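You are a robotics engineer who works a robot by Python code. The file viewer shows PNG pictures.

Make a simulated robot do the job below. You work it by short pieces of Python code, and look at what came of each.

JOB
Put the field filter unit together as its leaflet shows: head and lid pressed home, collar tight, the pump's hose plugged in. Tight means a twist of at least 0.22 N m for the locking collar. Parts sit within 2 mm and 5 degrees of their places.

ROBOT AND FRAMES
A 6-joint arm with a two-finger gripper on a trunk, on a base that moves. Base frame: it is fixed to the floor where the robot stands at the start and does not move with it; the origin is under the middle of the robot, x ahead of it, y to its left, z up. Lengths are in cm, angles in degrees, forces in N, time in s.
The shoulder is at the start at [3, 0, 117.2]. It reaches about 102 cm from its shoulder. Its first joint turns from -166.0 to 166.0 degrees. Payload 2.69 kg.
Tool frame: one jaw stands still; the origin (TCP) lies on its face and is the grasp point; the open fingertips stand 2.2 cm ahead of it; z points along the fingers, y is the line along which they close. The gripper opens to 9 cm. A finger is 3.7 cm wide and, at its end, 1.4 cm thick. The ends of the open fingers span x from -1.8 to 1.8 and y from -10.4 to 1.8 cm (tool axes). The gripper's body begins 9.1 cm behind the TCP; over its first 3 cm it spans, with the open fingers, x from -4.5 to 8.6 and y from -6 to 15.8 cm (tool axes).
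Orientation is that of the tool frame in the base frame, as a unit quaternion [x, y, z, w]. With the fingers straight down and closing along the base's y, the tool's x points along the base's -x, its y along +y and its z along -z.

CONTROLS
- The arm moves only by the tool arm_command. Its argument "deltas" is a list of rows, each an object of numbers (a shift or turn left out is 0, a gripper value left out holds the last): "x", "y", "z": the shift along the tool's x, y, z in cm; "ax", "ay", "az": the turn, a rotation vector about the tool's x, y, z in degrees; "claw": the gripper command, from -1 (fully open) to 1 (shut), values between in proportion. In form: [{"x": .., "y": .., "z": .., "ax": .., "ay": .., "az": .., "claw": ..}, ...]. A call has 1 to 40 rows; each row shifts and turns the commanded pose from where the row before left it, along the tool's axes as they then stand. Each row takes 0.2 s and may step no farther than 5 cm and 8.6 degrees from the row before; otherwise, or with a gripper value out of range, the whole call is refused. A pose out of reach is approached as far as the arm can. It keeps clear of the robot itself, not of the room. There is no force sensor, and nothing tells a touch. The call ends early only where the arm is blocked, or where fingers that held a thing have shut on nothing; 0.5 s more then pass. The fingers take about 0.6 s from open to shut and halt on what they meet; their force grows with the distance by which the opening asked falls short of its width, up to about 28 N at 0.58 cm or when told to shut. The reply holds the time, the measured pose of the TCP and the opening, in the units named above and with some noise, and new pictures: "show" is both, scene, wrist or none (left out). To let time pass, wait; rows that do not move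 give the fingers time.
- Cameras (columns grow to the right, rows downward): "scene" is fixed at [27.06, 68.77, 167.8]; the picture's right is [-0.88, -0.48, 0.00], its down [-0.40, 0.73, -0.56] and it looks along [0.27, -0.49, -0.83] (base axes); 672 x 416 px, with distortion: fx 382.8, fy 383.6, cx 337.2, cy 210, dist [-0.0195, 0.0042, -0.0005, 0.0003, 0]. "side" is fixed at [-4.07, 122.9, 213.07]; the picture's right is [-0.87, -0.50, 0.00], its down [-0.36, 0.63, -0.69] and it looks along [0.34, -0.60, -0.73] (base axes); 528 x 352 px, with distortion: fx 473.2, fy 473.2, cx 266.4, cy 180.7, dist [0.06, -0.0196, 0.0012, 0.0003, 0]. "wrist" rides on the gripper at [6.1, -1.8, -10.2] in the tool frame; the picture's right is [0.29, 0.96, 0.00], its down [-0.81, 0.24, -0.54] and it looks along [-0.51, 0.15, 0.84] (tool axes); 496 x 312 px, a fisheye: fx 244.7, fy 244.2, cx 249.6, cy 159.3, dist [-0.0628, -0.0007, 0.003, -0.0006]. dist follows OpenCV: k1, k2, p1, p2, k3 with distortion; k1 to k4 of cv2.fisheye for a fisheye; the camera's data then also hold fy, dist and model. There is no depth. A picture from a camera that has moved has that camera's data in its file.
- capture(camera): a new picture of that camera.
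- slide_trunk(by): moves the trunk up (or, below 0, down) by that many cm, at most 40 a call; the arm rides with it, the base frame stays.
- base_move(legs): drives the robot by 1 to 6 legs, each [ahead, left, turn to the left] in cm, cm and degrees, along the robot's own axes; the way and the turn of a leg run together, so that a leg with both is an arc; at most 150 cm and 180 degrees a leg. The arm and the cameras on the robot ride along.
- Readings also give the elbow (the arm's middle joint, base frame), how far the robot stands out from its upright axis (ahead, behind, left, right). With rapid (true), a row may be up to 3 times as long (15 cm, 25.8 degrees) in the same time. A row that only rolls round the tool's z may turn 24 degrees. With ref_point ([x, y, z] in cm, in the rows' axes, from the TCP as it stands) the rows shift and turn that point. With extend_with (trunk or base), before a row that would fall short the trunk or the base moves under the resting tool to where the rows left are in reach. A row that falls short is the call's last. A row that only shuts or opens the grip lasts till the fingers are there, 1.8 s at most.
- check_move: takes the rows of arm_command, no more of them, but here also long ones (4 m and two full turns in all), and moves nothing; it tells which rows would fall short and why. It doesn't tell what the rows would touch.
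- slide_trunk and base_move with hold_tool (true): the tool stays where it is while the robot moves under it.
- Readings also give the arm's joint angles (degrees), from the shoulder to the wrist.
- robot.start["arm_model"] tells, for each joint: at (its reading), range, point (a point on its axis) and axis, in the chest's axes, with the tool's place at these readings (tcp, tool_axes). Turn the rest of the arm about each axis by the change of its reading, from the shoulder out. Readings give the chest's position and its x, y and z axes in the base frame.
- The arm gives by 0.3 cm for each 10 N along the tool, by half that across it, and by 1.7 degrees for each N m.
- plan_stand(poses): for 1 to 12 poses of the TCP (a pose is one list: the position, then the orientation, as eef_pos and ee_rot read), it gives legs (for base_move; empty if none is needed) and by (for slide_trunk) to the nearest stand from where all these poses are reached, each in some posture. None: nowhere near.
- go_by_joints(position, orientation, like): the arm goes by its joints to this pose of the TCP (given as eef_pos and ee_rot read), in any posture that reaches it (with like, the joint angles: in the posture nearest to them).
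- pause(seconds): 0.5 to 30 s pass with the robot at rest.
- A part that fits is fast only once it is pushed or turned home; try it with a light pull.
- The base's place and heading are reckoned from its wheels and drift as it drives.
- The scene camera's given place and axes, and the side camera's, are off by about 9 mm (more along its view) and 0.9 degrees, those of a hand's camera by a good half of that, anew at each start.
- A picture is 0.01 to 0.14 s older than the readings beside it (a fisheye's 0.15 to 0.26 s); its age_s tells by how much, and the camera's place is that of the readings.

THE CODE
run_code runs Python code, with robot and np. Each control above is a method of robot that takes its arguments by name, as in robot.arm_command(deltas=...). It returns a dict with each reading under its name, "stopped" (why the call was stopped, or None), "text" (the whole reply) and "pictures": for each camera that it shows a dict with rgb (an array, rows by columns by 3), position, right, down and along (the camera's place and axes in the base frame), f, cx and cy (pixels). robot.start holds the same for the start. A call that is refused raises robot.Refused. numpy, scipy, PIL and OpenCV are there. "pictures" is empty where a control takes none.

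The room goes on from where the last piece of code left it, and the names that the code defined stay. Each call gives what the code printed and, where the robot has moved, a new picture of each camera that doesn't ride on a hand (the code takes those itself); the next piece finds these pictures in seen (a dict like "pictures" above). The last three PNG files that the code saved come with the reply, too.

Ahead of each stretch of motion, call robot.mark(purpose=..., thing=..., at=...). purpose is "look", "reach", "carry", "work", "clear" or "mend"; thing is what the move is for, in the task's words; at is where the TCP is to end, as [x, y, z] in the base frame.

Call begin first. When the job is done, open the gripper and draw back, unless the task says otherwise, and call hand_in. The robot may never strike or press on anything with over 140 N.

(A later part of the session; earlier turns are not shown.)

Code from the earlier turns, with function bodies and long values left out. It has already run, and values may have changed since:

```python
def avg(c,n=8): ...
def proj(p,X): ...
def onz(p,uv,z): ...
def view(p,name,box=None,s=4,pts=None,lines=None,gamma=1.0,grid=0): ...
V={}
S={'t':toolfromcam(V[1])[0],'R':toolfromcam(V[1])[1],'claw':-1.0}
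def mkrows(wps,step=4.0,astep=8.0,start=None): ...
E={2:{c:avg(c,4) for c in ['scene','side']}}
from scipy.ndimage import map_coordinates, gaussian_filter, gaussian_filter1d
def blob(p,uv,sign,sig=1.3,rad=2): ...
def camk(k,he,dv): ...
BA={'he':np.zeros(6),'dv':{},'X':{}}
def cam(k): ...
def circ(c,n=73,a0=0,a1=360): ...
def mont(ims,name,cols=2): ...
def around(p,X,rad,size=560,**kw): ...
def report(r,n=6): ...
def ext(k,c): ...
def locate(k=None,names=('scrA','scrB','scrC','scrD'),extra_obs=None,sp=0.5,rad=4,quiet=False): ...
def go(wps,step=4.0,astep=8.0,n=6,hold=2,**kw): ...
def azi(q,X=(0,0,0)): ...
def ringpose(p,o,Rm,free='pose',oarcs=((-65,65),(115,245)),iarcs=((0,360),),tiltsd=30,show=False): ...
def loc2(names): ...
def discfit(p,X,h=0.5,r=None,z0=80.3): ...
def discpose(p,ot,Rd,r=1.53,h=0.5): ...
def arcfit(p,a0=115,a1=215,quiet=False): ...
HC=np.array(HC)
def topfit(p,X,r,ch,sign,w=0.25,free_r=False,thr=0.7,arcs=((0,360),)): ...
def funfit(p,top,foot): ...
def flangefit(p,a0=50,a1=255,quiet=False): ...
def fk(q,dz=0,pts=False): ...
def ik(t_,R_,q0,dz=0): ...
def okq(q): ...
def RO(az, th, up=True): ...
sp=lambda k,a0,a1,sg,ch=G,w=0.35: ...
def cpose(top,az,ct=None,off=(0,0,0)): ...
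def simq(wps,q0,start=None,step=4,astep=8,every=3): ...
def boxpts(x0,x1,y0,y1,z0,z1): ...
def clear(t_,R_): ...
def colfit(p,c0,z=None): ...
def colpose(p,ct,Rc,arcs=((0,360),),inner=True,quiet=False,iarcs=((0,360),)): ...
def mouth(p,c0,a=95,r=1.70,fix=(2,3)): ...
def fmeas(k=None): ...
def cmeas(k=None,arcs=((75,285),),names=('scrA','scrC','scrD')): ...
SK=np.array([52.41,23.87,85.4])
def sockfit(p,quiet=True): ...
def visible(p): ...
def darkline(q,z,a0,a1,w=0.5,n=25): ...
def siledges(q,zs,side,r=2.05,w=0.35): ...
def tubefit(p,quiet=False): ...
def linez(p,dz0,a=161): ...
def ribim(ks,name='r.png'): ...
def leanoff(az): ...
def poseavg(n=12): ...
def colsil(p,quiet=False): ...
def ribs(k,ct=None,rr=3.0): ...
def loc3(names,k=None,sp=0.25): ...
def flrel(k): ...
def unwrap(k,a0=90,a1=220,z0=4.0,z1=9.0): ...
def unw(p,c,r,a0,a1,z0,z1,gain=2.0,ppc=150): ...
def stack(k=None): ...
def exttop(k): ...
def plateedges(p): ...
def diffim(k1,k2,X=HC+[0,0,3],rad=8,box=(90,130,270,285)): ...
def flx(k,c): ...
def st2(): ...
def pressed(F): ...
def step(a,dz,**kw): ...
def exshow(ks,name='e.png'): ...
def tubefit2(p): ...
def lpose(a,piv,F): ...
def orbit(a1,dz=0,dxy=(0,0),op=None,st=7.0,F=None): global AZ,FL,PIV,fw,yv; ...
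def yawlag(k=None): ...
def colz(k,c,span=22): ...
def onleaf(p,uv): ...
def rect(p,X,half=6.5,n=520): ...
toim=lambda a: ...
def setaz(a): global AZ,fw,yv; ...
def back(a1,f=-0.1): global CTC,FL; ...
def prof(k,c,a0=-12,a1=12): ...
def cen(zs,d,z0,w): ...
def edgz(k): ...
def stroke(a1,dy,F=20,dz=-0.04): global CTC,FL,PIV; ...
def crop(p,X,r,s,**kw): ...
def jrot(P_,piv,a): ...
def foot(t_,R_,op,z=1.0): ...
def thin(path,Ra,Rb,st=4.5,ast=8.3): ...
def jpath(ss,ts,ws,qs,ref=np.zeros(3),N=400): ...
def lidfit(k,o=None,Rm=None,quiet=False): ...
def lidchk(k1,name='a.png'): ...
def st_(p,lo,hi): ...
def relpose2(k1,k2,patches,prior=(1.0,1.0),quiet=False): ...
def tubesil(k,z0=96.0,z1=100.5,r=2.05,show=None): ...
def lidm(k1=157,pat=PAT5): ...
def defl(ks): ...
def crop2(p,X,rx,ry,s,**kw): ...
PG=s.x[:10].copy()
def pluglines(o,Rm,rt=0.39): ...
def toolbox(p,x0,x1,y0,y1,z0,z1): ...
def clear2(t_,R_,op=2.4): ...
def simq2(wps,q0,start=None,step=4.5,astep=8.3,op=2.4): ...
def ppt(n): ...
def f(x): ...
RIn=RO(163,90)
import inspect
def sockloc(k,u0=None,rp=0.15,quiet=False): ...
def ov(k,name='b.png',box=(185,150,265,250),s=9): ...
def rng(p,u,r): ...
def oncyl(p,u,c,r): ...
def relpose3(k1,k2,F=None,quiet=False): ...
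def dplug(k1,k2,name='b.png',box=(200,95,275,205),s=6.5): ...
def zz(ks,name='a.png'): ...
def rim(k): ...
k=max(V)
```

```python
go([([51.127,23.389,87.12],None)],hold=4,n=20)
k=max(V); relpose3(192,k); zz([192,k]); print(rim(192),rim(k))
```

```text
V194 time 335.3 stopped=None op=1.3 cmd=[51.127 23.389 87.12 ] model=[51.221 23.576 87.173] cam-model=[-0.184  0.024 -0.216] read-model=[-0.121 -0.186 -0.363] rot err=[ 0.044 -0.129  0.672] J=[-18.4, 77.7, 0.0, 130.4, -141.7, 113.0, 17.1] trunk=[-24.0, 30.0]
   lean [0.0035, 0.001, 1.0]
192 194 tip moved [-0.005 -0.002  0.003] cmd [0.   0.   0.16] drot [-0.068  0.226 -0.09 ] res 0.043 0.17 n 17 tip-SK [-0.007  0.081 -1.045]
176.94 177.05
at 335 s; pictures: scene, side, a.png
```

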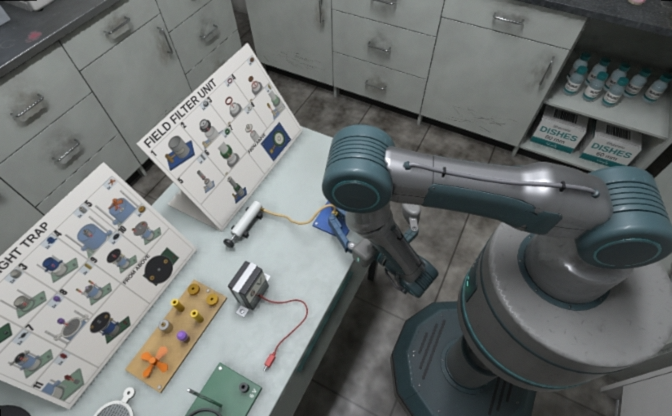

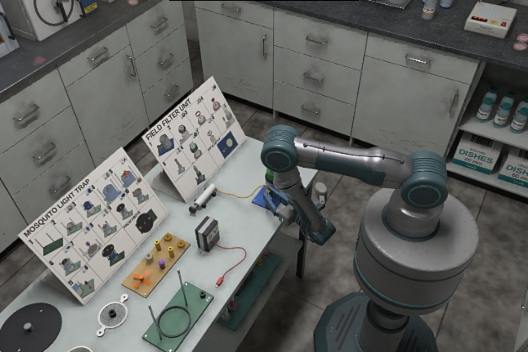

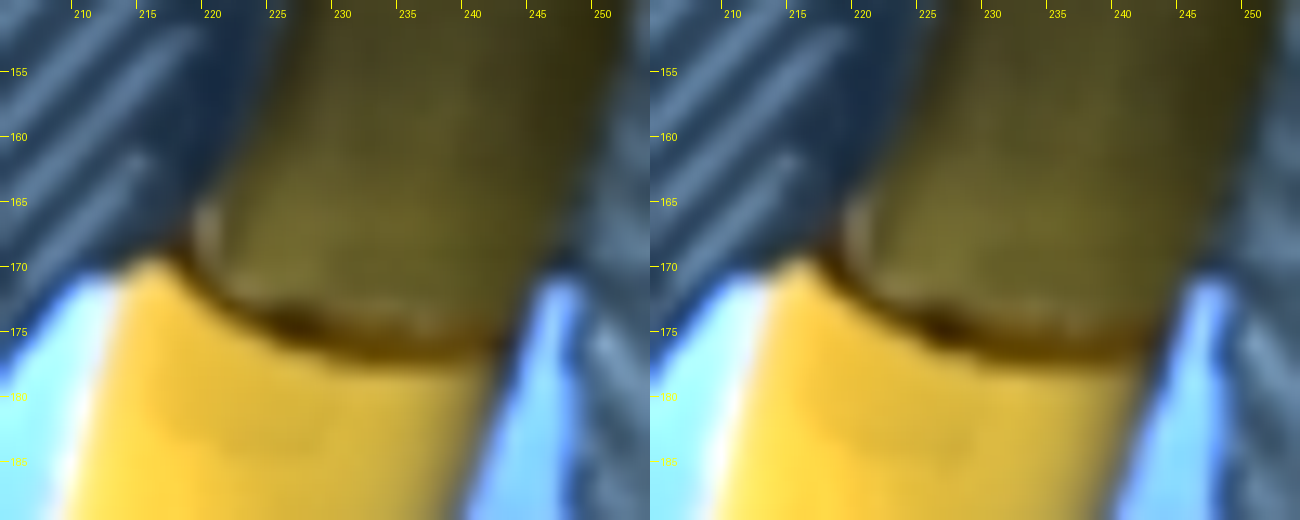

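```python
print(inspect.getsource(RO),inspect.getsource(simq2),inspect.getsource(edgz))
t0=S['t'].copy(); off=np.array([0.12,0.12,0.2])
w1=t0+RIn[:,1]*0.3+[-0.1,0,0.25]; w2=np.array([47.6,23.2,88.6]); w3=np.array([44.0,23.0,93.5]); w4=np.array([40.5,22.0,101.0])
WPS=[(t0+[0,0,-0.1],None,3.6,1),(t0+[0,0,-0.1],None),(t0+[0,0,-0.1],None),(w1,None),(w2,None,None,1.3),(w3,RO(168,78),None,2.2),(w4,RO(178,58),None,2.5)]
for t_,R_ in [(t0,RIn),(w1,RIn),(w1+(w2-w1)/3,RIn),(w1+(w2-w1)*2/3,RIn),(w2,RIn),(w3,RO(168,78)),(w4,RO(178,58))]:
    print(t_,clear2(t_+off,R_,3.6),'plug in tool',((SK+[0,0,1.2]-(t_+off))@R_).round(2))
print(robot.check_move(deltas=mkrows(WPS)[0])['text'])
try: print(simq2(WPS,V[max(V)]['r']['joint angles'],(S['t'],S['R']),op=3.6))
except Exception as e: print('simq2',e)
```

```text
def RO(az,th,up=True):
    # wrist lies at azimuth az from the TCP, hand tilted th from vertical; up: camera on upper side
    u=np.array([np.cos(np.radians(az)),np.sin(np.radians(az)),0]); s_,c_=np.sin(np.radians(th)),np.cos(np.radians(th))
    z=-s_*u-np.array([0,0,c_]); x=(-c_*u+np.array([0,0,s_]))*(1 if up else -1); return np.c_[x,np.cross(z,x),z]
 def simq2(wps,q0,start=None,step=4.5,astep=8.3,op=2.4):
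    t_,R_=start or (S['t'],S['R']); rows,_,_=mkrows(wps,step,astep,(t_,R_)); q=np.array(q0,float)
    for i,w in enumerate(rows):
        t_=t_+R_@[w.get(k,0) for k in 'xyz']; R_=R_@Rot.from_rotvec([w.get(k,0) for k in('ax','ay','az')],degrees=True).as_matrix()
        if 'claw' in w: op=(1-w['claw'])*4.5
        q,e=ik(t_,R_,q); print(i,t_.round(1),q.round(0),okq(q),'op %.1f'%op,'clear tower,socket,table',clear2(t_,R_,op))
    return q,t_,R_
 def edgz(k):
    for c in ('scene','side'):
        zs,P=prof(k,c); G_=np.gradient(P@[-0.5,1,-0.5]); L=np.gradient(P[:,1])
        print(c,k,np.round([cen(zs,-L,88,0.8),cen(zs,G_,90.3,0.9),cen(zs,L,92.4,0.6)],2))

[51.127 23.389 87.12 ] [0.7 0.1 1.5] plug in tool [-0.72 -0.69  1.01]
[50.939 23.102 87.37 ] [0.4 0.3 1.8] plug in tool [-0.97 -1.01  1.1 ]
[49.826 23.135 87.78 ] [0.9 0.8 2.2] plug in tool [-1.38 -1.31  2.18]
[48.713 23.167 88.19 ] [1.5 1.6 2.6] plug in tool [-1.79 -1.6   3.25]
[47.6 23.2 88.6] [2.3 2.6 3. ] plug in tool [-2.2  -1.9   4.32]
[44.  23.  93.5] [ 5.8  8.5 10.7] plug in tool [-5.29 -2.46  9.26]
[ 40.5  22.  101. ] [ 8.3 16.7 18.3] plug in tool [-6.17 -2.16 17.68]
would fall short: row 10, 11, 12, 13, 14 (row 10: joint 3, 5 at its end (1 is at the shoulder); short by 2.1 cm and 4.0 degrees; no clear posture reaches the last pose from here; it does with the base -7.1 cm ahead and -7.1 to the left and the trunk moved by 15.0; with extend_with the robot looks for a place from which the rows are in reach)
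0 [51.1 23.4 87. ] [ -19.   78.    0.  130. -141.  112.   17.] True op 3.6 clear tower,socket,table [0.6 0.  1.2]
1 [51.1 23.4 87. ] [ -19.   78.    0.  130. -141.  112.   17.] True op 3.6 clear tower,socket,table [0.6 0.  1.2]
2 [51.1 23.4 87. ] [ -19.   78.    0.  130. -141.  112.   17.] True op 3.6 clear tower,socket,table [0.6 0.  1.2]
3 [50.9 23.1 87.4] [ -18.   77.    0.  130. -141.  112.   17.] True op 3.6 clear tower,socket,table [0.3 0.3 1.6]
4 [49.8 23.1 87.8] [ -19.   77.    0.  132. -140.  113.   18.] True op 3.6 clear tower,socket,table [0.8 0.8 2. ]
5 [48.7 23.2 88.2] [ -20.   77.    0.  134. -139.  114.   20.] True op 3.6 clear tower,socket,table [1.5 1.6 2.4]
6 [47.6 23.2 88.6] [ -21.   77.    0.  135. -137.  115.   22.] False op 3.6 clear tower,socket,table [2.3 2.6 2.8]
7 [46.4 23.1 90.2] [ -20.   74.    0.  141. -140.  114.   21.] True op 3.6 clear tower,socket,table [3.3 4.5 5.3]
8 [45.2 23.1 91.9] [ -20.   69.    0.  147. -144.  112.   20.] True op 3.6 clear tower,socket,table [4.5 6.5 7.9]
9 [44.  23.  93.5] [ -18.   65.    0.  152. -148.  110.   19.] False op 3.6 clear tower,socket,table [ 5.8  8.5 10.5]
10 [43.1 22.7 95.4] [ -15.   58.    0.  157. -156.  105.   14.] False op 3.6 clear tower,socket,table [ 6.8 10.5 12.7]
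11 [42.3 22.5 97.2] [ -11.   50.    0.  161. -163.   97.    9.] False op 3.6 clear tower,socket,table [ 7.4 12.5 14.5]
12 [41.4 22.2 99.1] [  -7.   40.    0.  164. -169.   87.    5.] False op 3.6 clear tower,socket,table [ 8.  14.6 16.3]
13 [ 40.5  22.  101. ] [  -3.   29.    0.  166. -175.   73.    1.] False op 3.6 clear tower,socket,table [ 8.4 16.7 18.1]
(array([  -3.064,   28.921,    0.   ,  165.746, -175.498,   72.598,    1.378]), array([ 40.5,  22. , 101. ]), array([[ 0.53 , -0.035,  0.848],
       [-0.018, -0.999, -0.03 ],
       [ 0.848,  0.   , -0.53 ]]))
at 335 s; pictures: scene, side
```

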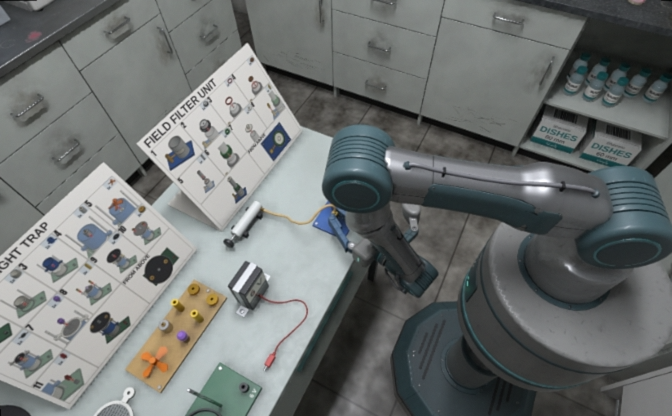

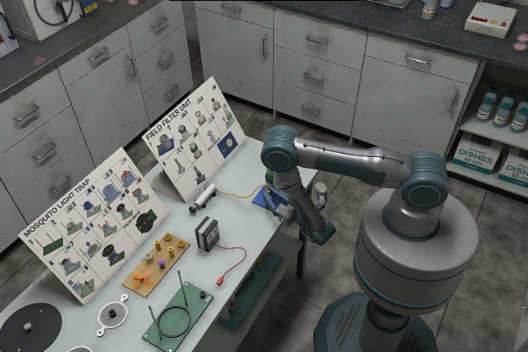

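```python
k=max(V); E[k]={c:avg(c,3) for c in['scene','side']}
mont([view(ext(k,c),None,s=1.5,gamma=0.7,lines=[circ(np.array([0,22.4,0,27.])),circ(np.array([-14,22.4,0,27.]))]) for c in('scene','side')],'m.png')
w1=t0+RIn[:,1]*0.27+[-0.15,0,0.2]; w2=np.array([48.6,23.3,88.5])
WPS=[(t0+[0,0,-0.1],None,3.6,1),(t0+[0,0,-0.1],None),(t0+[0,0,-0.1],None),(t0+[0,0,-0.1],None),(w1,None),(w2,RO(163,88),9.0,1.0)]
print(robot.check_move(deltas=mkrows(WPS)[0])['text']); simq2(WPS,V[max(V)]['r']['joint angles'],(S['t'],S['R']),op=3.6);
print(sorted({tuple(np.round(V[j]['r']['robot x, y, heading'],0)) for j in V if isinstance(V[j].get('r'),dict) and 'robot x, y, heading' in V[j]['r']}))
```

```text
every row is in reach
0 [51.1 23.4 87. ] [ -19.   78.    0.  130. -141.  112.   17.] True op 3.6 clear tower,socket,table [0.6 0.  1.2]
1 [51.1 23.4 87. ] [ -19.   78.    0.  130. -141.  112.   17.] True op 3.6 clear tower,socket,table [0.6 0.  1.2]
2 [51.1 23.4 87. ] [ -19.   78.    0.  130. -141.  112.   17.] True op 3.6 clear tower,socket,table [0.6 0.  1.2]
3 [51.1 23.4 87. ] [ -19.   78.    0.  130. -141.  112.   17.] True op 3.6 clear tower,socket,table [0.6 0.  1.2]
4 [50.9 23.1 87.3] [ -18.   77.    0.  130. -141.  112.   17.] True op 3.6 clear tower,socket,table [0.4 0.3 1.5]
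5 [50.1 23.2 87.7] [ -19.   77.    0.  132. -141.  112.   18.] True op 9.0 clear tower,socket,table [0.7 0.6 2.1]
6 [49.4 23.2 88.1] [ -20.   76.    0.  134. -140.  112.   19.] True op 9.0 clear tower,socket,table [1.1 1.1 2.6]
7 [48.6 23.3 88.5] [ -20.   76.    0.  135. -139.  112.   20.] True op 9.0 clear tower,socket,table [1.7 1.8 3.2]
[(np.float64(-0.0), np.float64(22.0), np.float64(-0.0))]
at 335 s; pictures: scene, side
```

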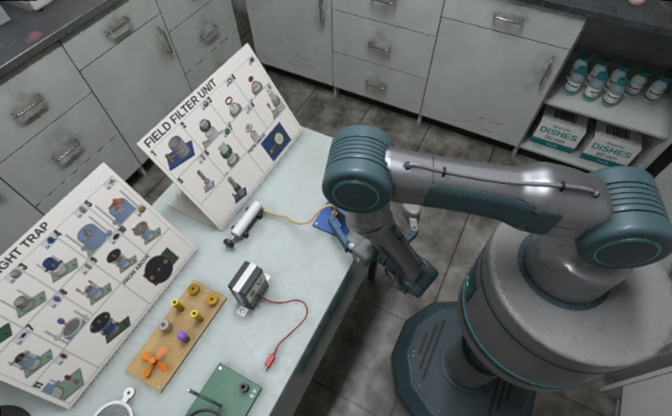

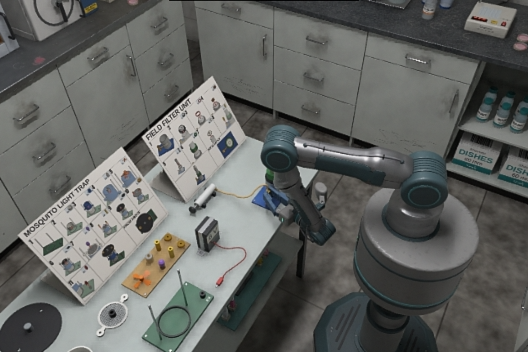

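View /

```text
2.9G	/
644K	/bin
4.0K	/bin/[
4.0K	/bin/arch
4.0K	/bin/awk
4.0K	/bin/b2sum
4.0K	/bin/base32
4.0K	/bin/base64
4.0K	/bin/basename
4.0K	/bin/basenc
4.0K	/bin/bash
4.0K	/bin/bashbug
4.0K	/bin/cat
4.0K	/bin/chcon
4.0K	/bin/chgrp
4.0K	/bin/chmod
4.0K	/bin/chown
4.0K	/bin/chroot
4.0K	/bin/cksum
4.0K	/bin/cmp
4.0K	/bin/comm
4.0K	/bin/convert
4.0K	/bin/coreutils
4.0K	/bin/cp
4.0K	/bin/csplit
4.0K	/bin/cut
4.0K	/bin/date
4.0K	/bin/dd
4.0K	/bin/df
4.0K	/bin/diff
4.0K	/bin/diff3
4.0K	/bin/dir
4.0K	/bin/dircolors
4.0K	/bin/dirname
4.0K	/bin/du
4.0K	/bin/echo
4.0K	/bin/egrep
4.0K	/bin/env
4.0K	/bin/expand
4.0K	/bin/expr
4.0K	/bin/factor
4.0K	/bin/false
4.0K	/bin/fgrep
4.0K	/bin/find
4.0K	/bin/fmt
4.0K	/bin/fold
4.0K	/bin/free
4.0K	/bin/gawk
4.0K	/bin/grep
4.0K	/bin/groups
4.0K	/bin/gunzip
4.0K	/bin/gzexe
4.0K	/bin/gzip
4.0K	/bin/head
4.0K	/bin/hostid
4.0K	/bin/hugetop
4.0K	/bin/id
4.0K	/bin/install
4.0K	/bin/join
4.0K	/bin/kill
4.0K	/bin/less
4.0K	/bin/lesskey
4.0K	/bin/link
4.0K	/bin/ln
4.0K	/bin/logname
4.0K	/bin/ls
4.0K	/bin/md5sum
4.0K	/bin/mkdir
4.0K	/bin/mkfifo
4.0K	/bin/mknod
4.0K	/bin/mktemp
4.0K	/bin/mv
4.0K	/bin/nice
4.0K	/bin/nl
4.0K	/bin/nohup
4.0K	/bin/nproc
4.0K	/bin/numfmt
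4.0K	/bin/od
4.0K	/bin/paste
4.0K	/bin/pathchk
4.0K	/bin/pgrep
4.0K	/bin/pidof
4.0K	/bin/pidwait
4.0K	/bin/pinky
4.0K	/bin/pkill
4.0K	/bin/pmap
4.0K	/bin/pr
4.0K	/bin/printenv
4.0K	/bin/printf
4.0K	/bin/ps
4.0K	/bin/ptx
4.0K	/bin/pwd
4.0K	/bin/pwdx
4.0K	/bin/python
4.0K	/bin/python3
4.0K	/bin/readlink
4.0K	/bin/realpath
4.0K	/bin/rm
4.0K	/bin/rmdir
4.0K	/bin/runcon
4.0K	/bin/sdiff
4.0K	/bin/sed
4.0K	/bin/seq
4.0K	/bin/sh
4.0K	/bin/sha1sum
4.0K	/bin/sha224sum
4.0K	/bin/sha256sum
4.0K	/bin/sha384sum
4.0K	/bin/sha512sum
4.0K	/bin/shred
4.0K	/bin/shuf
4.0K	/bin/slabtop
4.0K	/bin/sleep
4.0K	/bin/sort
4.0K	/bin/split
4.0K	/bin/stat
4.0K	/bin/stdbuf
4.0K	/bin/stty
4.0K	/bin/sum
4.0K	/bin/sync
4.0K	/bin/sysctl
4.0K	/bin/tac
4.0K	/bin/tail
4.0K	/bin/tar
4.0K	/bin/tee
4.0K	/bin/test
4.0K	/bin/timeout
4.0K	/bin/tload
4.0K	/bin/top
4.0K	/bin/touch
4.0K	/bin/tr
4.0K	/bin/true
4.0K	/bin/truncate
4.0K	/bin/tsort
4.0K	/bin/tty
4.0K	/bin/uname
4.0K	/bin/uncompress
4.0K	/bin/unexpand
4.0K	/bin/uniq
4.0K	/bin/unlink
4.0K	/bin/uptime
4.0K	/bin/users
4.0K	/bin/vdir
4.0K	/bin/vmstat
4.0K	/bin/w
4.0K	/bin/watch
4.0K	/bin/wc
4.0K	/bin/which
4.0K	/bin/who
4.0K	/bin/whoami
4.0K	/bin/xargs
4.0K	/bin/yes
4.0K	/bin/zcat
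4.0K	/bin/zcmp
4.0K	/bin/zdiff
4.0K	/bin/zegrep
4.0K	/bin/zfgrep
4.0K	/bin/zforce
4.0K	/bin/zgrep
4.0K	/bin/zless
4.0K	/bin/zmore
4.0K	/bin/znew
4.0K	/container_info.json
0	/dev
0	/dev/btrfs-control
0	/dev/console
0	/dev/cpu_dma_latency
0	/dev/fd
0	/dev/full
0	/dev/fuse
0	/dev/hwrng
0	/dev/kmsg
0	/dev/kvm
0	/dev/loop-control
0	/dev/loop0
0	/dev/loop1
0	/dev/loop2
0	/dev/loop3
0	/dev/loop4
0	/dev/loop5
0	/dev/loop6
0	/dev/loop7
0	/dev/net
0	/dev/null
0	/dev/ptmx
0	/dev/pts
0	/dev/random
0	/dev/shm
0	/dev/stderr
0	/dev/stdin
0	/dev/stdout
0	/dev/tty
0	/dev/tty0
0	/dev/tty1
0	/dev/tty10
0	/dev/tty11
0	/dev/tty12
0	/dev/tty13
0	/dev/tty14
0	/dev/tty15
0	/dev/tty16
0	/dev/tty17
0	/dev/tty18
0	/dev/tty19
0	/dev/tty2
0	/dev/tty20
0	/dev/tty21
0	/dev/tty22
0	/dev/tty23
0	/dev/tty24
0	/dev/tty25
0	/dev/tty26
0	/dev/tty27
0	/dev/tty28
0	/dev/tty29
0	/dev/tty3
0	/dev/tty30
0	/dev/tty31
0	/dev/tty32
0	/dev/tty33
0	/dev/tty34
0	/dev/tty35
0	/dev/tty36
0	/dev/tty37
0	/dev/tty38
0	/dev/tty39
0	/dev/tty4
0	/dev/tty40
0	/dev/tty41
0	/dev/tty42
0	/dev/tty43
0	/dev/tty44
0	/dev/tty45
0	/dev/tty46
0	/dev/tty47
0	/dev/tty48
0	/dev/tty49
0	/dev/tty5
0	/dev/tty50
0	/dev/tty51
0	/dev/tty52
0	/dev/tty53
0	/dev/tty54
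0	/dev/tty55
0	/dev/tty56
0	/dev/tty57
0	/dev/tty58
0	/dev/tty59
0	/dev/tty6
0	/dev/tty60
0	/dev/tty61
0	/dev/tty62
0	/dev/tty63
0	/dev/tty7
0	/dev/tty8
0	/dev/tty9
0	/dev/ttyS0
0	/dev/urandom
0	/dev/userfaultfd
0	/dev/vcs
0	/dev/vcs1
0	/dev/vcsa
0	/dev/vcsa1
0	/dev/vcsu
0	/dev/vcsu1
0	/dev/vda
0	/dev/vdb
0	/dev/vga_arbiter
0	/dev/vsock
0	/dev/zero
0	/dev/zram0
524K	/etc
4.0K	/etc/group
4.0K	/etc/hostname
4.0K	/etc/hosts
4.0K	/etc/ld-nix.so.preload
4.0K	/etc/ld.so.preload
4.0K	/etc/nsswitch.conf
4.0K	/etc/passwd
4.0K	/etc/profile.d
4.0K	/etc/protocols
4.0K	/etc/resolv.conf
4.0K	/etc/services
476K	/etc/ssl
12K	/home
4.0K	/home/agent
4.0K	/home/setup
4.0K	/include
44K	/include/gawkapi.h
32K	/lib
4.0K	/lib/bash
4.0K	/lib/gawk
4.0K	/lib/libguard.so
4.0K	/lib/libproc2.la
4.0K	/lib/libproc2.so
4.0K	/lib/libproc2.so.1
4.0K	/lib/libproc2.so.1.0.2
8.0K	/lib64
4.0K	/lib64/ld-linux-x86-64.so.2
28K	/libexec
4.0K	/libexec/awk
4.0K	/libexec/coreutils
4.0K	/libexec/frcode
4.0K	/libexec/less-osc8-open
4.0K	/libexec/lessecho
4.0K	/libexec/rmt
12K	/lost+found
337M	/mnt
337M	/mnt/sandboxing
1.2G	/nix
4.0K	/old_root
136M	/opt
0	/proc
4.0K	/root
4.0K	/sbin
36K	/sbin/free
40K	/sbin/hugetop
32K	/sbin/kill
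56K	/sbin/pgrep
28K	/sbin/pidof
56K	/sbin/pidwait
56K	/sbin/pkill
44K	/sbin/pmap
180K	/sbin/ps
24K	/sbin/pwdx
36K	/sbin/slabtop
36K	/sbin/sysctl
28K	/sbin/tload
172K	/sbin/top
24K	/sbin/uptime
48K	/sbin/vmstat
40K	/sbin/w
56K	/sbin/watch
1.8M	/share
4.0K	/share/awk
1.5M	/share/locale
308K	/share/man
0	/sys
0	/sys/block
0	/sys/bus
0	/sys/class
0	/sys/dev
0	/sys/devices
0	/sys/firmware
0	/sys/fs
0	/sys/kernel
0	/sys/module
0	/sys/power
4.0K	/tmp
24K	/usr
4.0K	/usr/bin
16K	/usr/local
8.0K	/var
4.0K	/var/tmp
1.3G	/workdir
4.0K	/workdir/pics
1.3G	/workdir/runs
```

```python
for c in('scene','side'):
    view(ext(k,c),f'fl_{c}.png',s=2,gamma=0.7,grid=40,lines=[circ(np.array([0,22.4,0,27.])),circ(np.array([-14,22.4,0,27.]))])
print(onz(cam('scene'),np.array([[608,395.],[670,372.],[620,415.]]),0),onz(cam('scene'),np.array([[608,395.],[670,372.],[620,415.]]),90))
print(onz(cam('side'),np.array([[515,300.],[527,260.],[520,350.]]),0))
```

```text
[[-57.86    1.645   0.   ]
 [-79.76  -19.057   0.   ]
 [-62.921   7.088   0.   ]] [[-12.42   37.823  90.   ]
 [-22.611  28.189  90.   ]
 [-14.775  40.355  90.   ]]
[[-50.581 -42.143   0.   ]
 [-51.667 -69.778   0.   ]
 [-57.025 -16.778   0.   ]]
at 335 s; pictures: fl_scene.png, fl_side.png
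```

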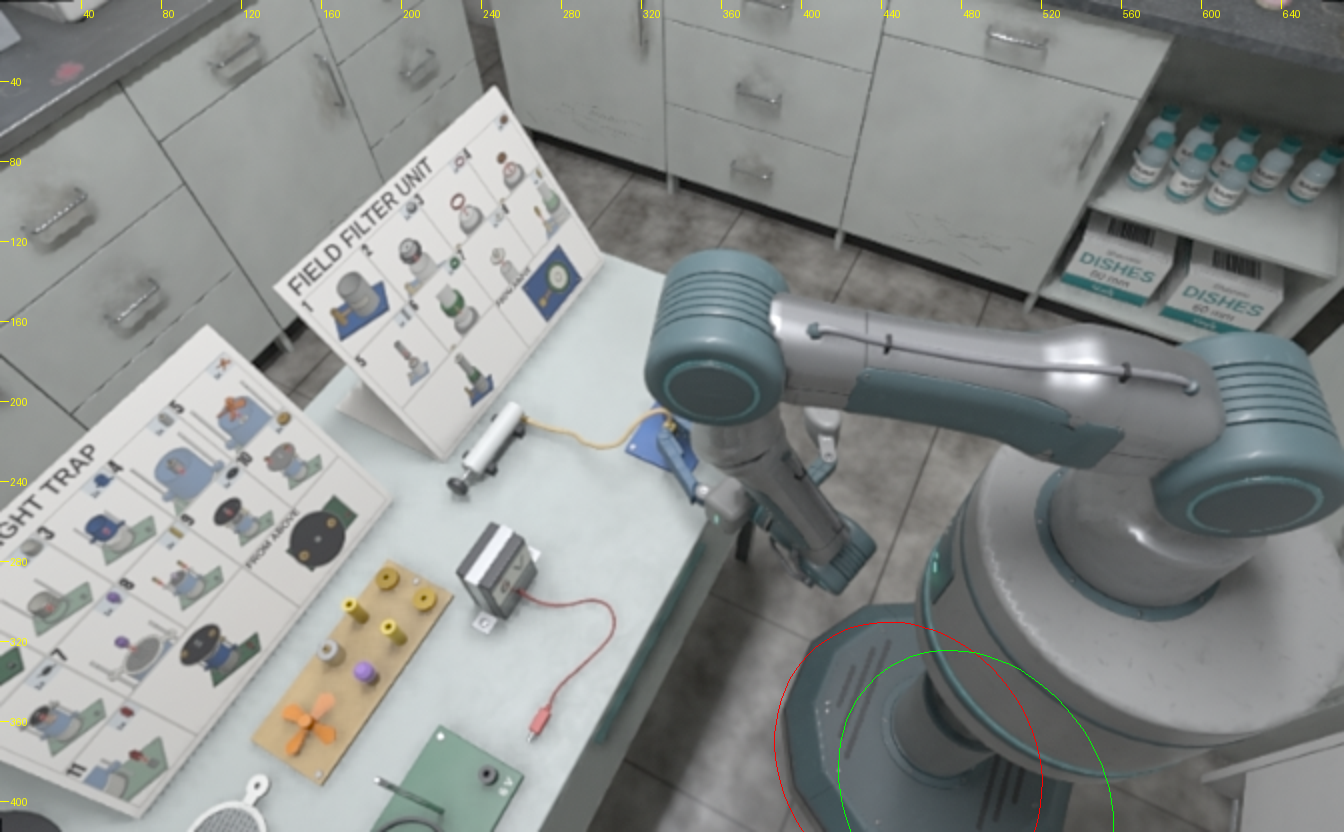

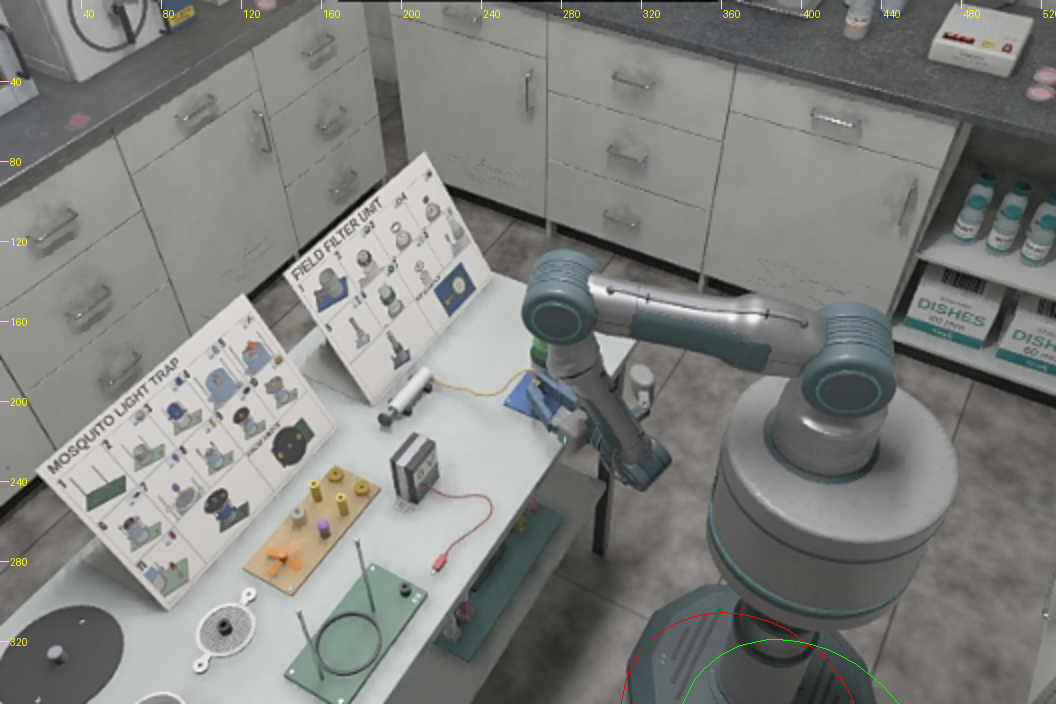

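```python
robot.mark(purpose="clear",thing="pump's hose plug",at=[48.6,23.3,88.5])
go(WPS,hold=1,n=20)
k=max(V)
q=locate(k,names=('scrC','scrD'),rad=7)
def plugseat(q,dz=0):
    Rm=np.array([[0,0,-1],[0,-1,0],[-1,0,0.]]); return pluglines(SK+[0,0,PG[6]/2+dz],Rm,0.35)
L=plugseat(q); L=[L[0],L[3],circ(np.r_[SK,0.88]),circ(np.r_[SK[:2],81.2,0.88])]
mont([crop2(q,SK,40,65,7,gamma=0.7),crop2(q,SK,40,65,7,gamma=0.7,lines=L)],'b.png'); view(q,'a.png',s=2.5)
```

```text
V195 time 337.4 stopped=None op=8.99 cmd=[48.6 23.3 88.5] model=[48.641 23.462 88.584] cam-model=[-0.154 -0.043 -0.056] read-model=[-0.101 -0.212 -0.124] rot err=[-0.075 -0.53   0.739] J=[-19.6, 76.0, 0.0, 135.8, -140.1, 114.1, 19.9] trunk=[-24.0, 30.0]
   lean [0.0029, 0.0007, 1.0]
located [49.784 23.222 87.682] minus model [ 1.143 -0.24  -0.902] res [-2.96  0.1   2.15 -0.21]
at 337 s; pictures: scene, side, b.png, a.png
```

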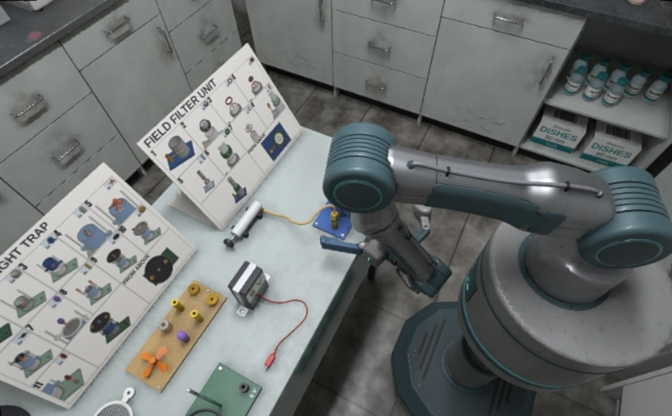

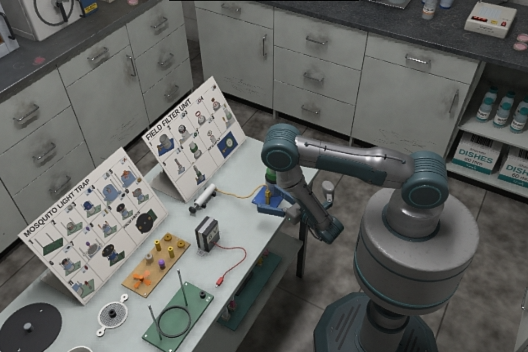

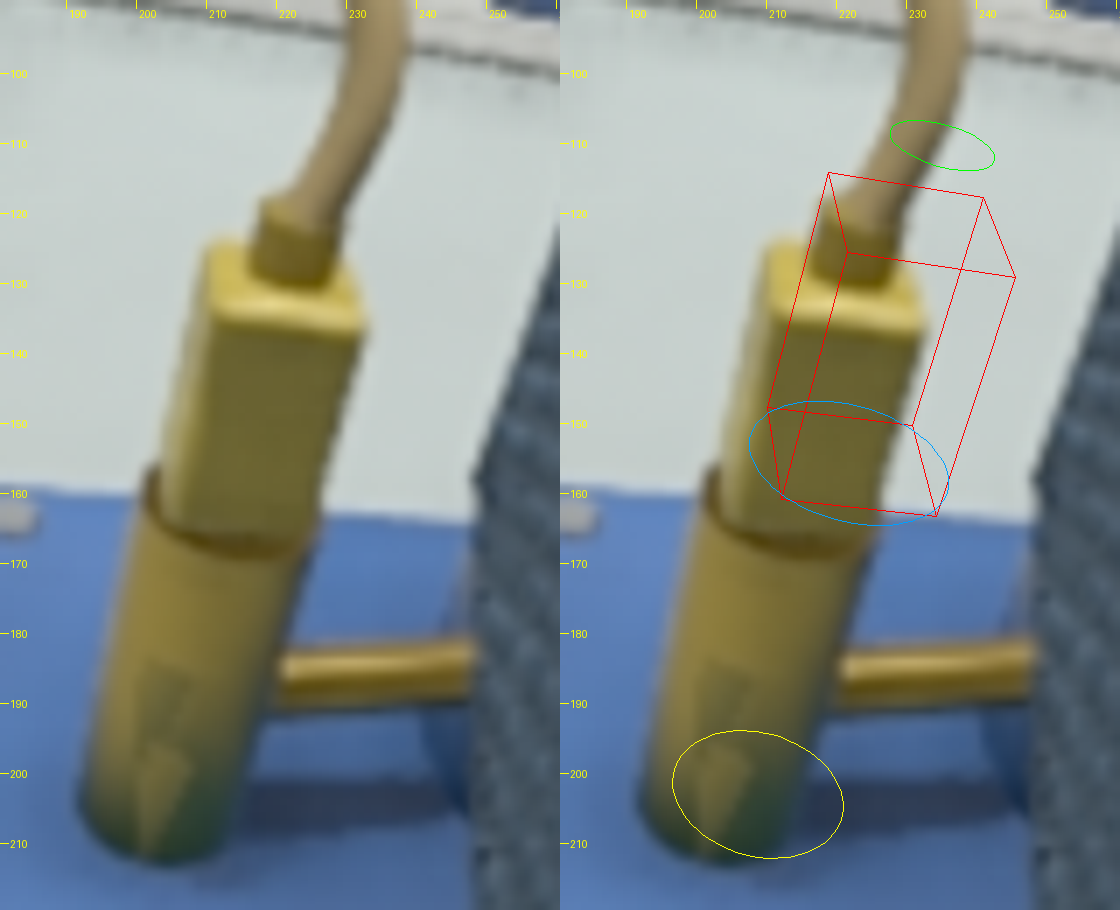

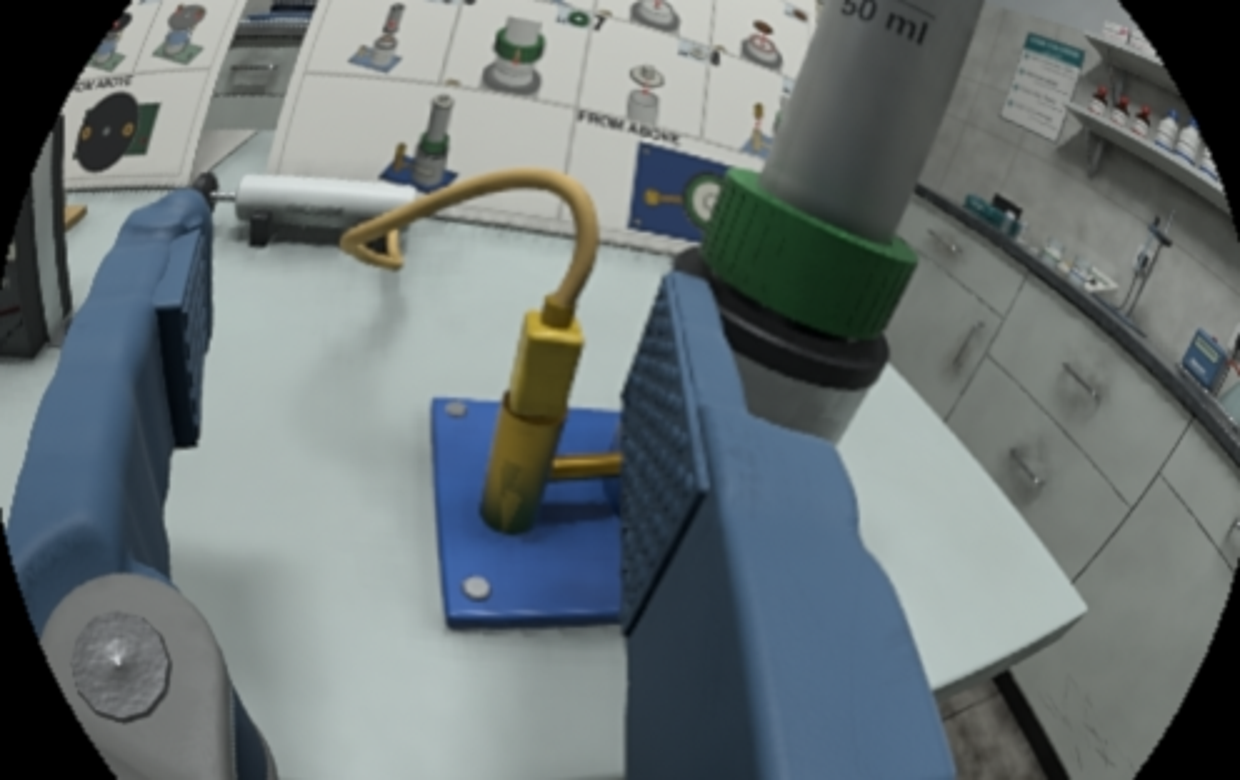

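```python
k=195; p0=camk(k,BA['he'],np.zeros(6))
pc=dict(p0); g=np.clip(p0['rgb'][...,0],0,120); g[:160]=g[168:172,176:190].mean(); pc['rgb']=np.repeat(g[...,None],3,2)
uC=blob(pc,np.array([182.3,163.6]),1,2.0,2); print(uC)
q=locate(k,names=('scrD',),extra_obs={'scrC':uC},rad=7)
L=plugseat(q); L=[L[0],L[3],circ(np.r_[SK,0.88]),circ(np.r_[SK[:2],81.2,0.88]),circ(np.r_[SK[:2],85.4+PG[6],0.42])]
mont([crop2(q,SK,32,56,9,gamma=0.7),crop2(q,SK,32,56,9,gamma=0.7,lines=L)],'b2.png')
```

```text
[181.9  162.65]
located [48.729 23.308 88.94 ] minus model [ 0.088 -0.154  0.356] res [-0.13  0.02  0.17 -0.02]
at 337 s; pictures: b2.png
```

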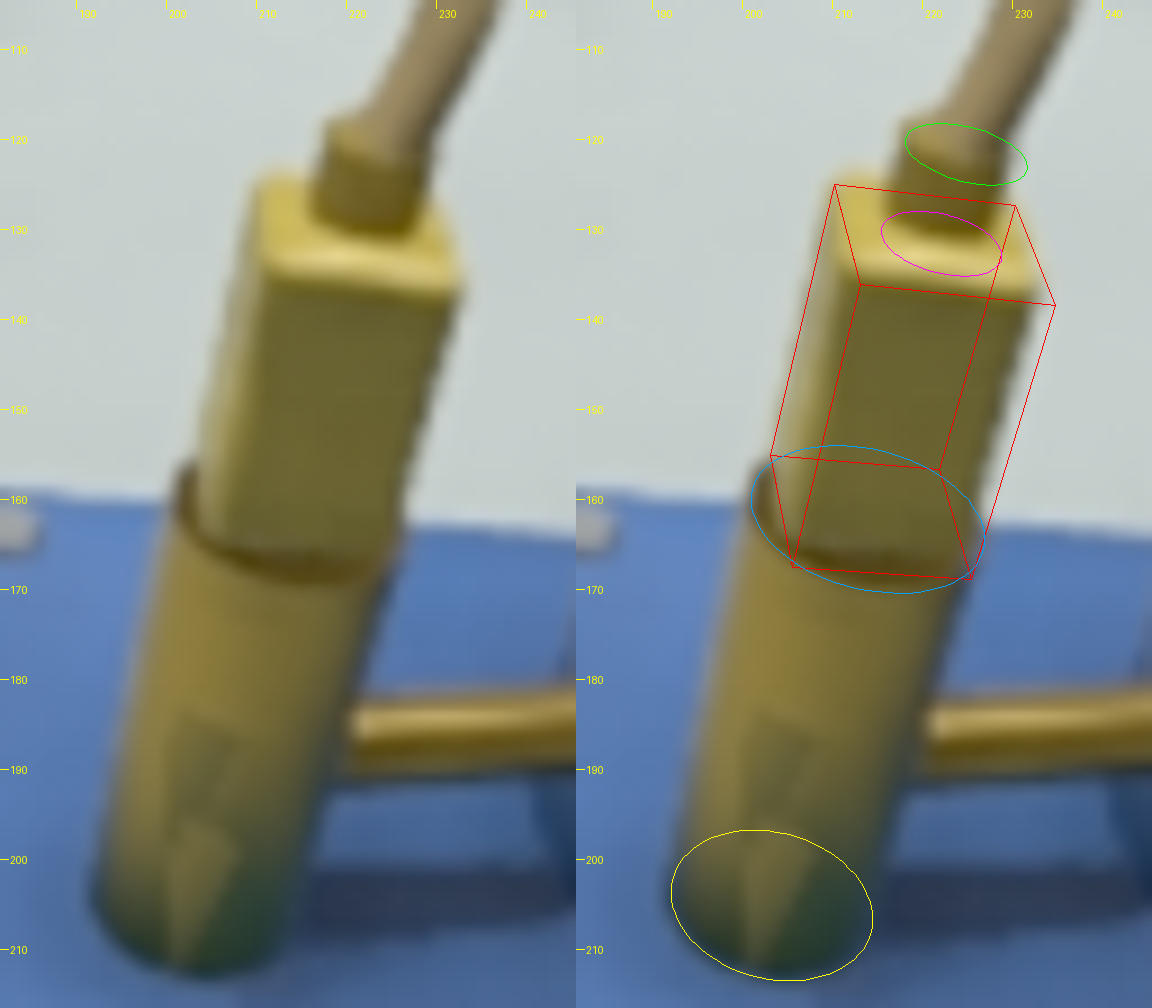

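```python
def sil(q,z,r,w=0.25,ch=(0,0,1.)):
    v=(SK-q['position'])*[1,1,0]; v/=np.linalg.norm(v); n=np.array([v[1],-v[0],0]); g=q['rgb']@np.array(ch); o=[]
    for sgn in(-1,1):
        rs=np.linspace(r-w,r+w,81); X=np.r_[SK[:2],z]+sgn*rs[:,None]*n; uv=proj(q,X); val=map_coordinates(g,[uv[:,1],uv[:,0]],order=3); d=np.gradient(val); d=np.clip(d-0.3*d.max(),0,None); o.append(sgn*(rs*d).sum()/d.sum())
    return np.round([(o[0]+o[1])/2,(o[1]-o[0])/2],3)
for k in (186,194,195):
    q=cam(k); print(k)
    for z,r in [(82.0,0.88),(84.2,0.88),(84.6,0.88),(84.9,0.88),(88.2,0.4),(88.35,0.4),(88.5,0.4)]+([(86.0,0.72),(86.6,0.72),(87.2,0.72)] if k==195 else []):
        print('  ',z,sil(q,z,r,0.2),sil(q,z,r,0.2,(-1,0,1.)))
```

```text
186
   82.0 [-0.056  0.86 ] [-0.048  0.849]
   84.2 [-0.005  0.893] [-0.045  0.866]
   84.6 [-0.007  0.892] [-0.019  0.884]
   84.9 [0.013 0.866] [-0.015  0.866]
   88.2 [-0.006  0.397] [-0.017  0.525]
   88.35 [-0.015  0.382] [-0.044  0.368]
   88.5 [-0.017  0.394] [-0.018  0.363]
194
   82.0 [-0.065  0.844] [-0.051  0.839]
   84.2 [-0.001  0.894] [-0.041  0.871]
   84.6 [-0.001  0.888] [-0.016  0.881]
   84.9 [0.016 0.864] [-0.011  0.868]
   88.2 [0.001 0.396] [-0.007  0.52 ]
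   88.35 [-0.005  0.382] [-0.033  0.37 ]
   88.5 [-0.014  0.387] [-0.016  0.36 ]
195
   82.0 [-0.056  0.863] [-0.056  0.844]
   84.2 [-0.022  0.876] [-0.047  0.872]
   84.6 [-0.023  0.876] [-0.047  0.879]
   84.9 [-0.013  0.874] [-0.049  0.878]
   88.2 [-0.061  0.397] [-0.005  0.446]
   88.35 [-0.07   0.377] [-0.074  0.371]
   88.5 [-0.086  0.386] [-0.082  0.375]
   86.0 [-0.022  0.781] [-0.042  0.763]
   86.6 [-0.016  0.764] [-0.046  0.762]
   87.2 [-0.01  0.76] [-0.046  0.767]
at 337 s; pictures: none, as the robot has not moved
```

```python
robot.mark(purpose="clear",thing="field filter unit",at=[36.6,23.3,88.5])
r=robot.base_move(legs=[[-12,0,0]]); print(r['text'])
S['t']=S['t']+[-12,0,0]
p=report(r,20); k=max(V); E[k]={c:avg(c,24) for c in['scene','side']}
edgz(k)
view(cam(k),'w_end.png',s=2.5,grid=20)
L=plugseat(q); L=[L[0],L[3],circ(np.r_[SK,0.88]),circ(np.r_[HC[:2],92.19,3.0]),circ(np.r_[HC[:2],102.6,2.35]),circ(np.r_[HC[:2],104.5,0.9])]
mont([around(ext(k,c),np.array([53,19.5,93.]),13,size=640,gamma=0.7,lines=l) for l in(None,L) for c in('scene','side')],'e_end.png')
```

```text
time_s: 338.9
eef_pos: [36.72, 23.2, 88.53]
ee_rot: [0.71, -0.102, 0.69, 0.099]
opening: 8.99
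joint angles: [-19.7, 75.9, 0.0, 135.9, -140.0, 113.9, 19.9]
elbow: [29.28, 35.14, 123.12]
trunk travel left (down, up): [-24.0, 30.0]
robot x, y, heading: [-11.87, 21.73, 0.1]
stands out: [51.9, 27.0, 27.0, 27.0]
chest position: [-11.55, 21.88, 117.11]
chest axes: [[1.0, -0.0005, -0.0027], [0.0005, 1.0, -0.0008], [0.0027, 0.0008, 1.0]]
V196 time 338.9 stopped=None op=8.99 cmd=[36.6 23.3 88.5] model=[36.623 23.471 88.59 ] cam-model=[ 0.032 -0.151  0.122] read-model=[ 0.097 -0.271 -0.06 ] rot err=[-0.189 -0.497  0.761] J=[-19.7, 75.9, 0.0, 135.9, -140.0, 113.9, 19.9] trunk=[-24.0, 30.0]
scene 196 [87.76 89.82 92.18]
side 196 [87.95 89.69 92.14]
at 339 s; pictures: scene, side, w_end.png, e_end.png
```

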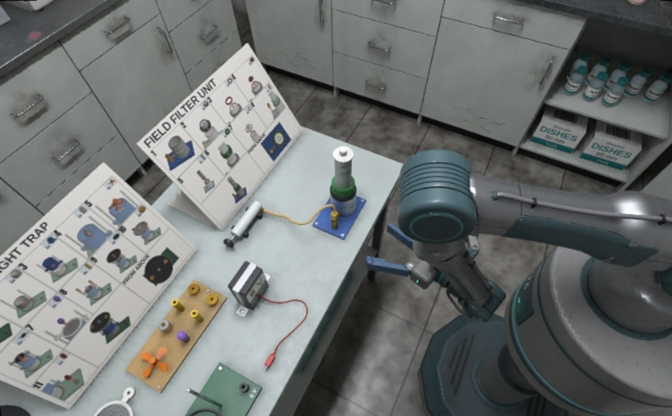

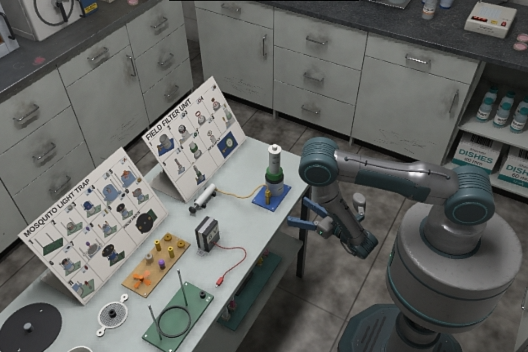

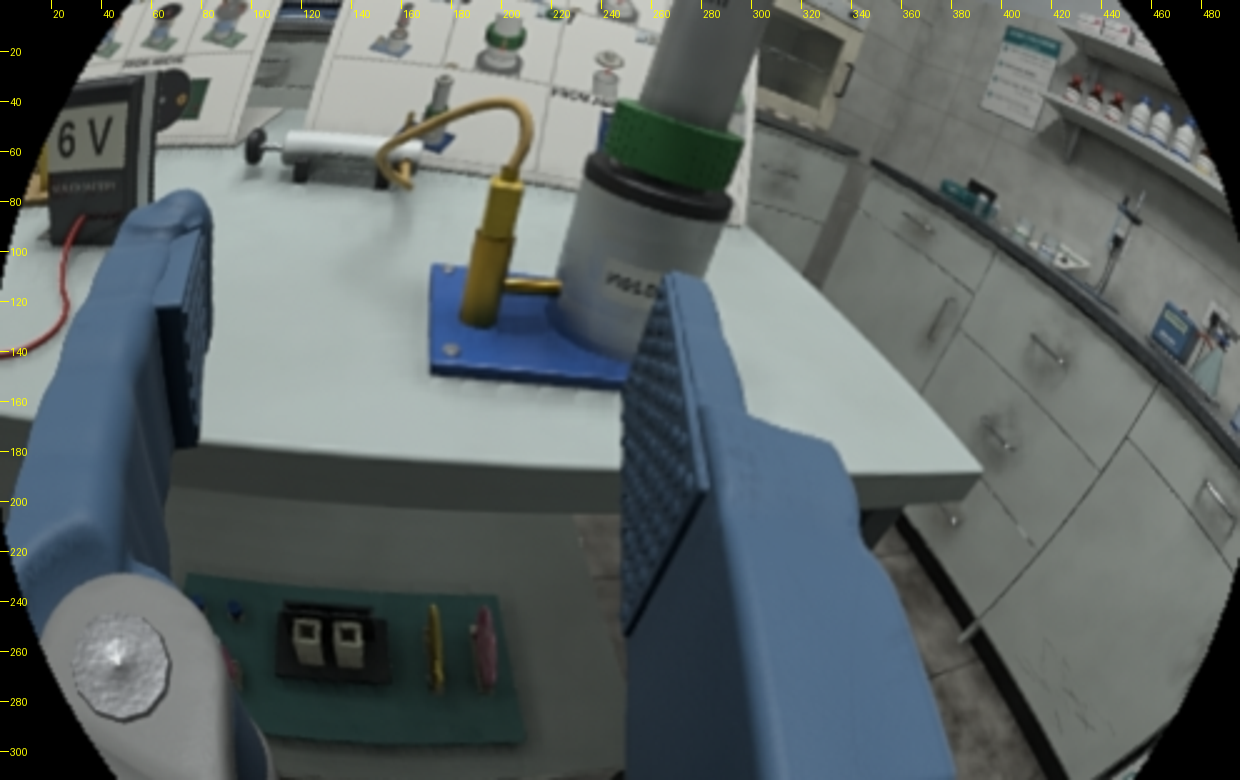

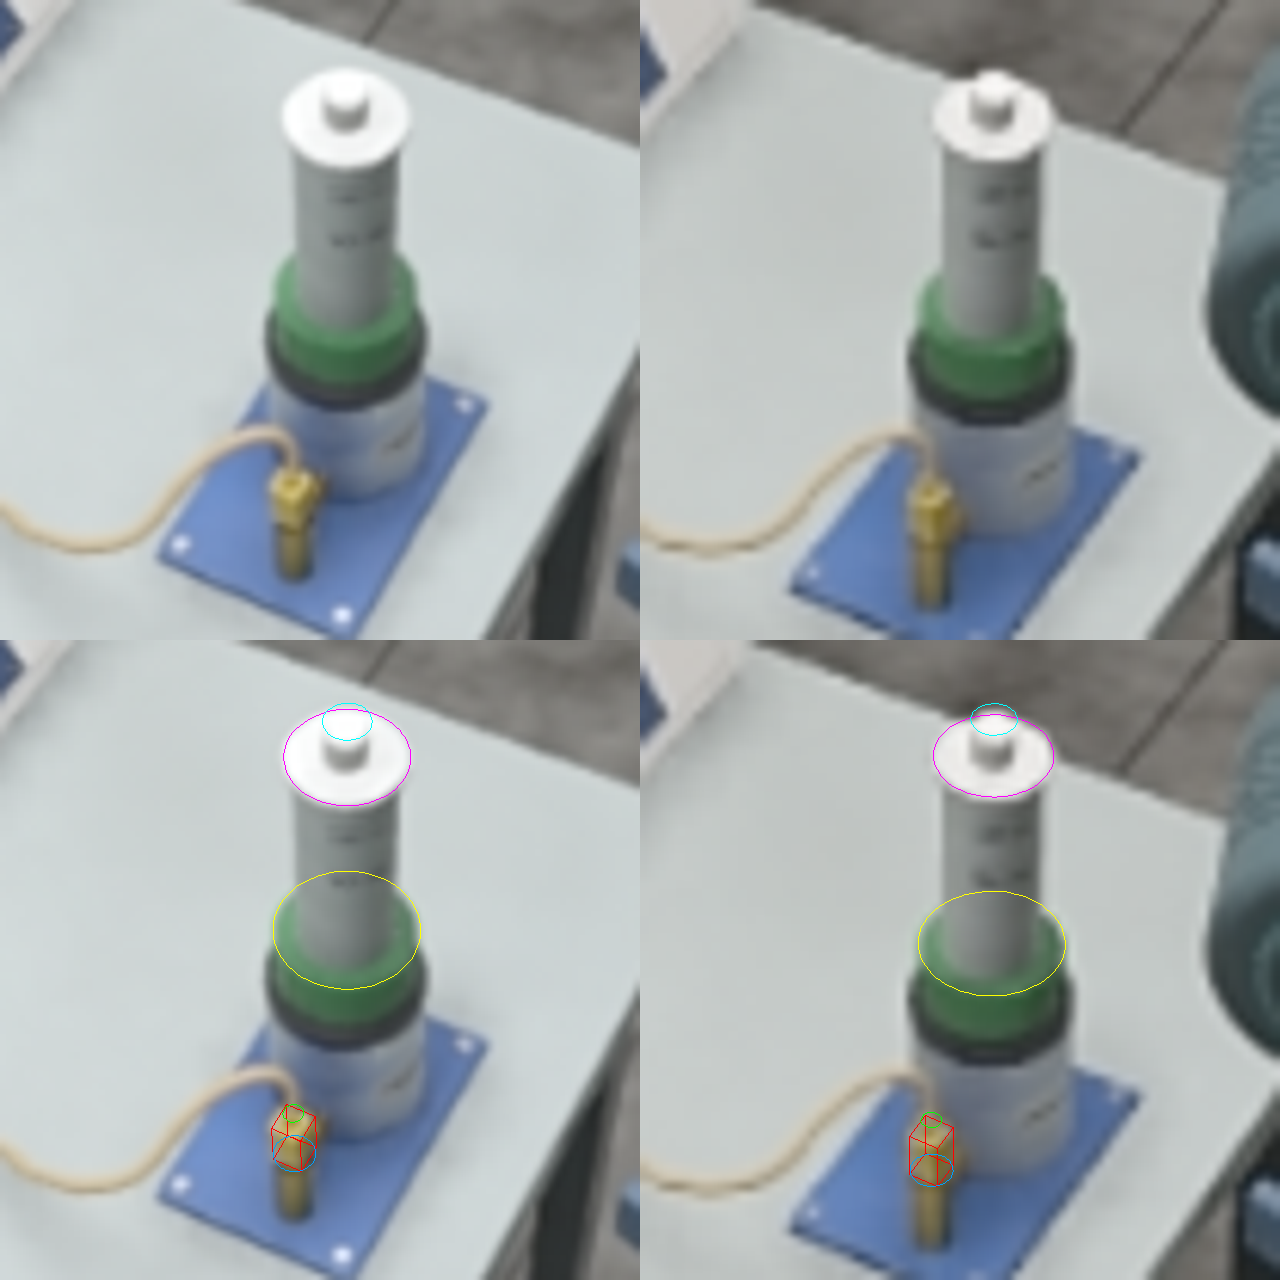

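```python
a=robot.start['pictures']['scene']['rgb'].astype(np.float32); b=E[k]['scene']['rgb']
q=ext(k,'scene'); qa=dict(q,rgb=a); qd=dict(q,rgb=128+1.5*(b-a))
mont([view(x,None,box=(0,30,430,416),s=1.6) for x in(qa,q,qd)]+[view(cam(k),None,box=(175,30,305,145),s=5.3,gamma=0.7)],'cmp_end.png')
```

```text
at 339 s; pictures: cmp_end.png
```

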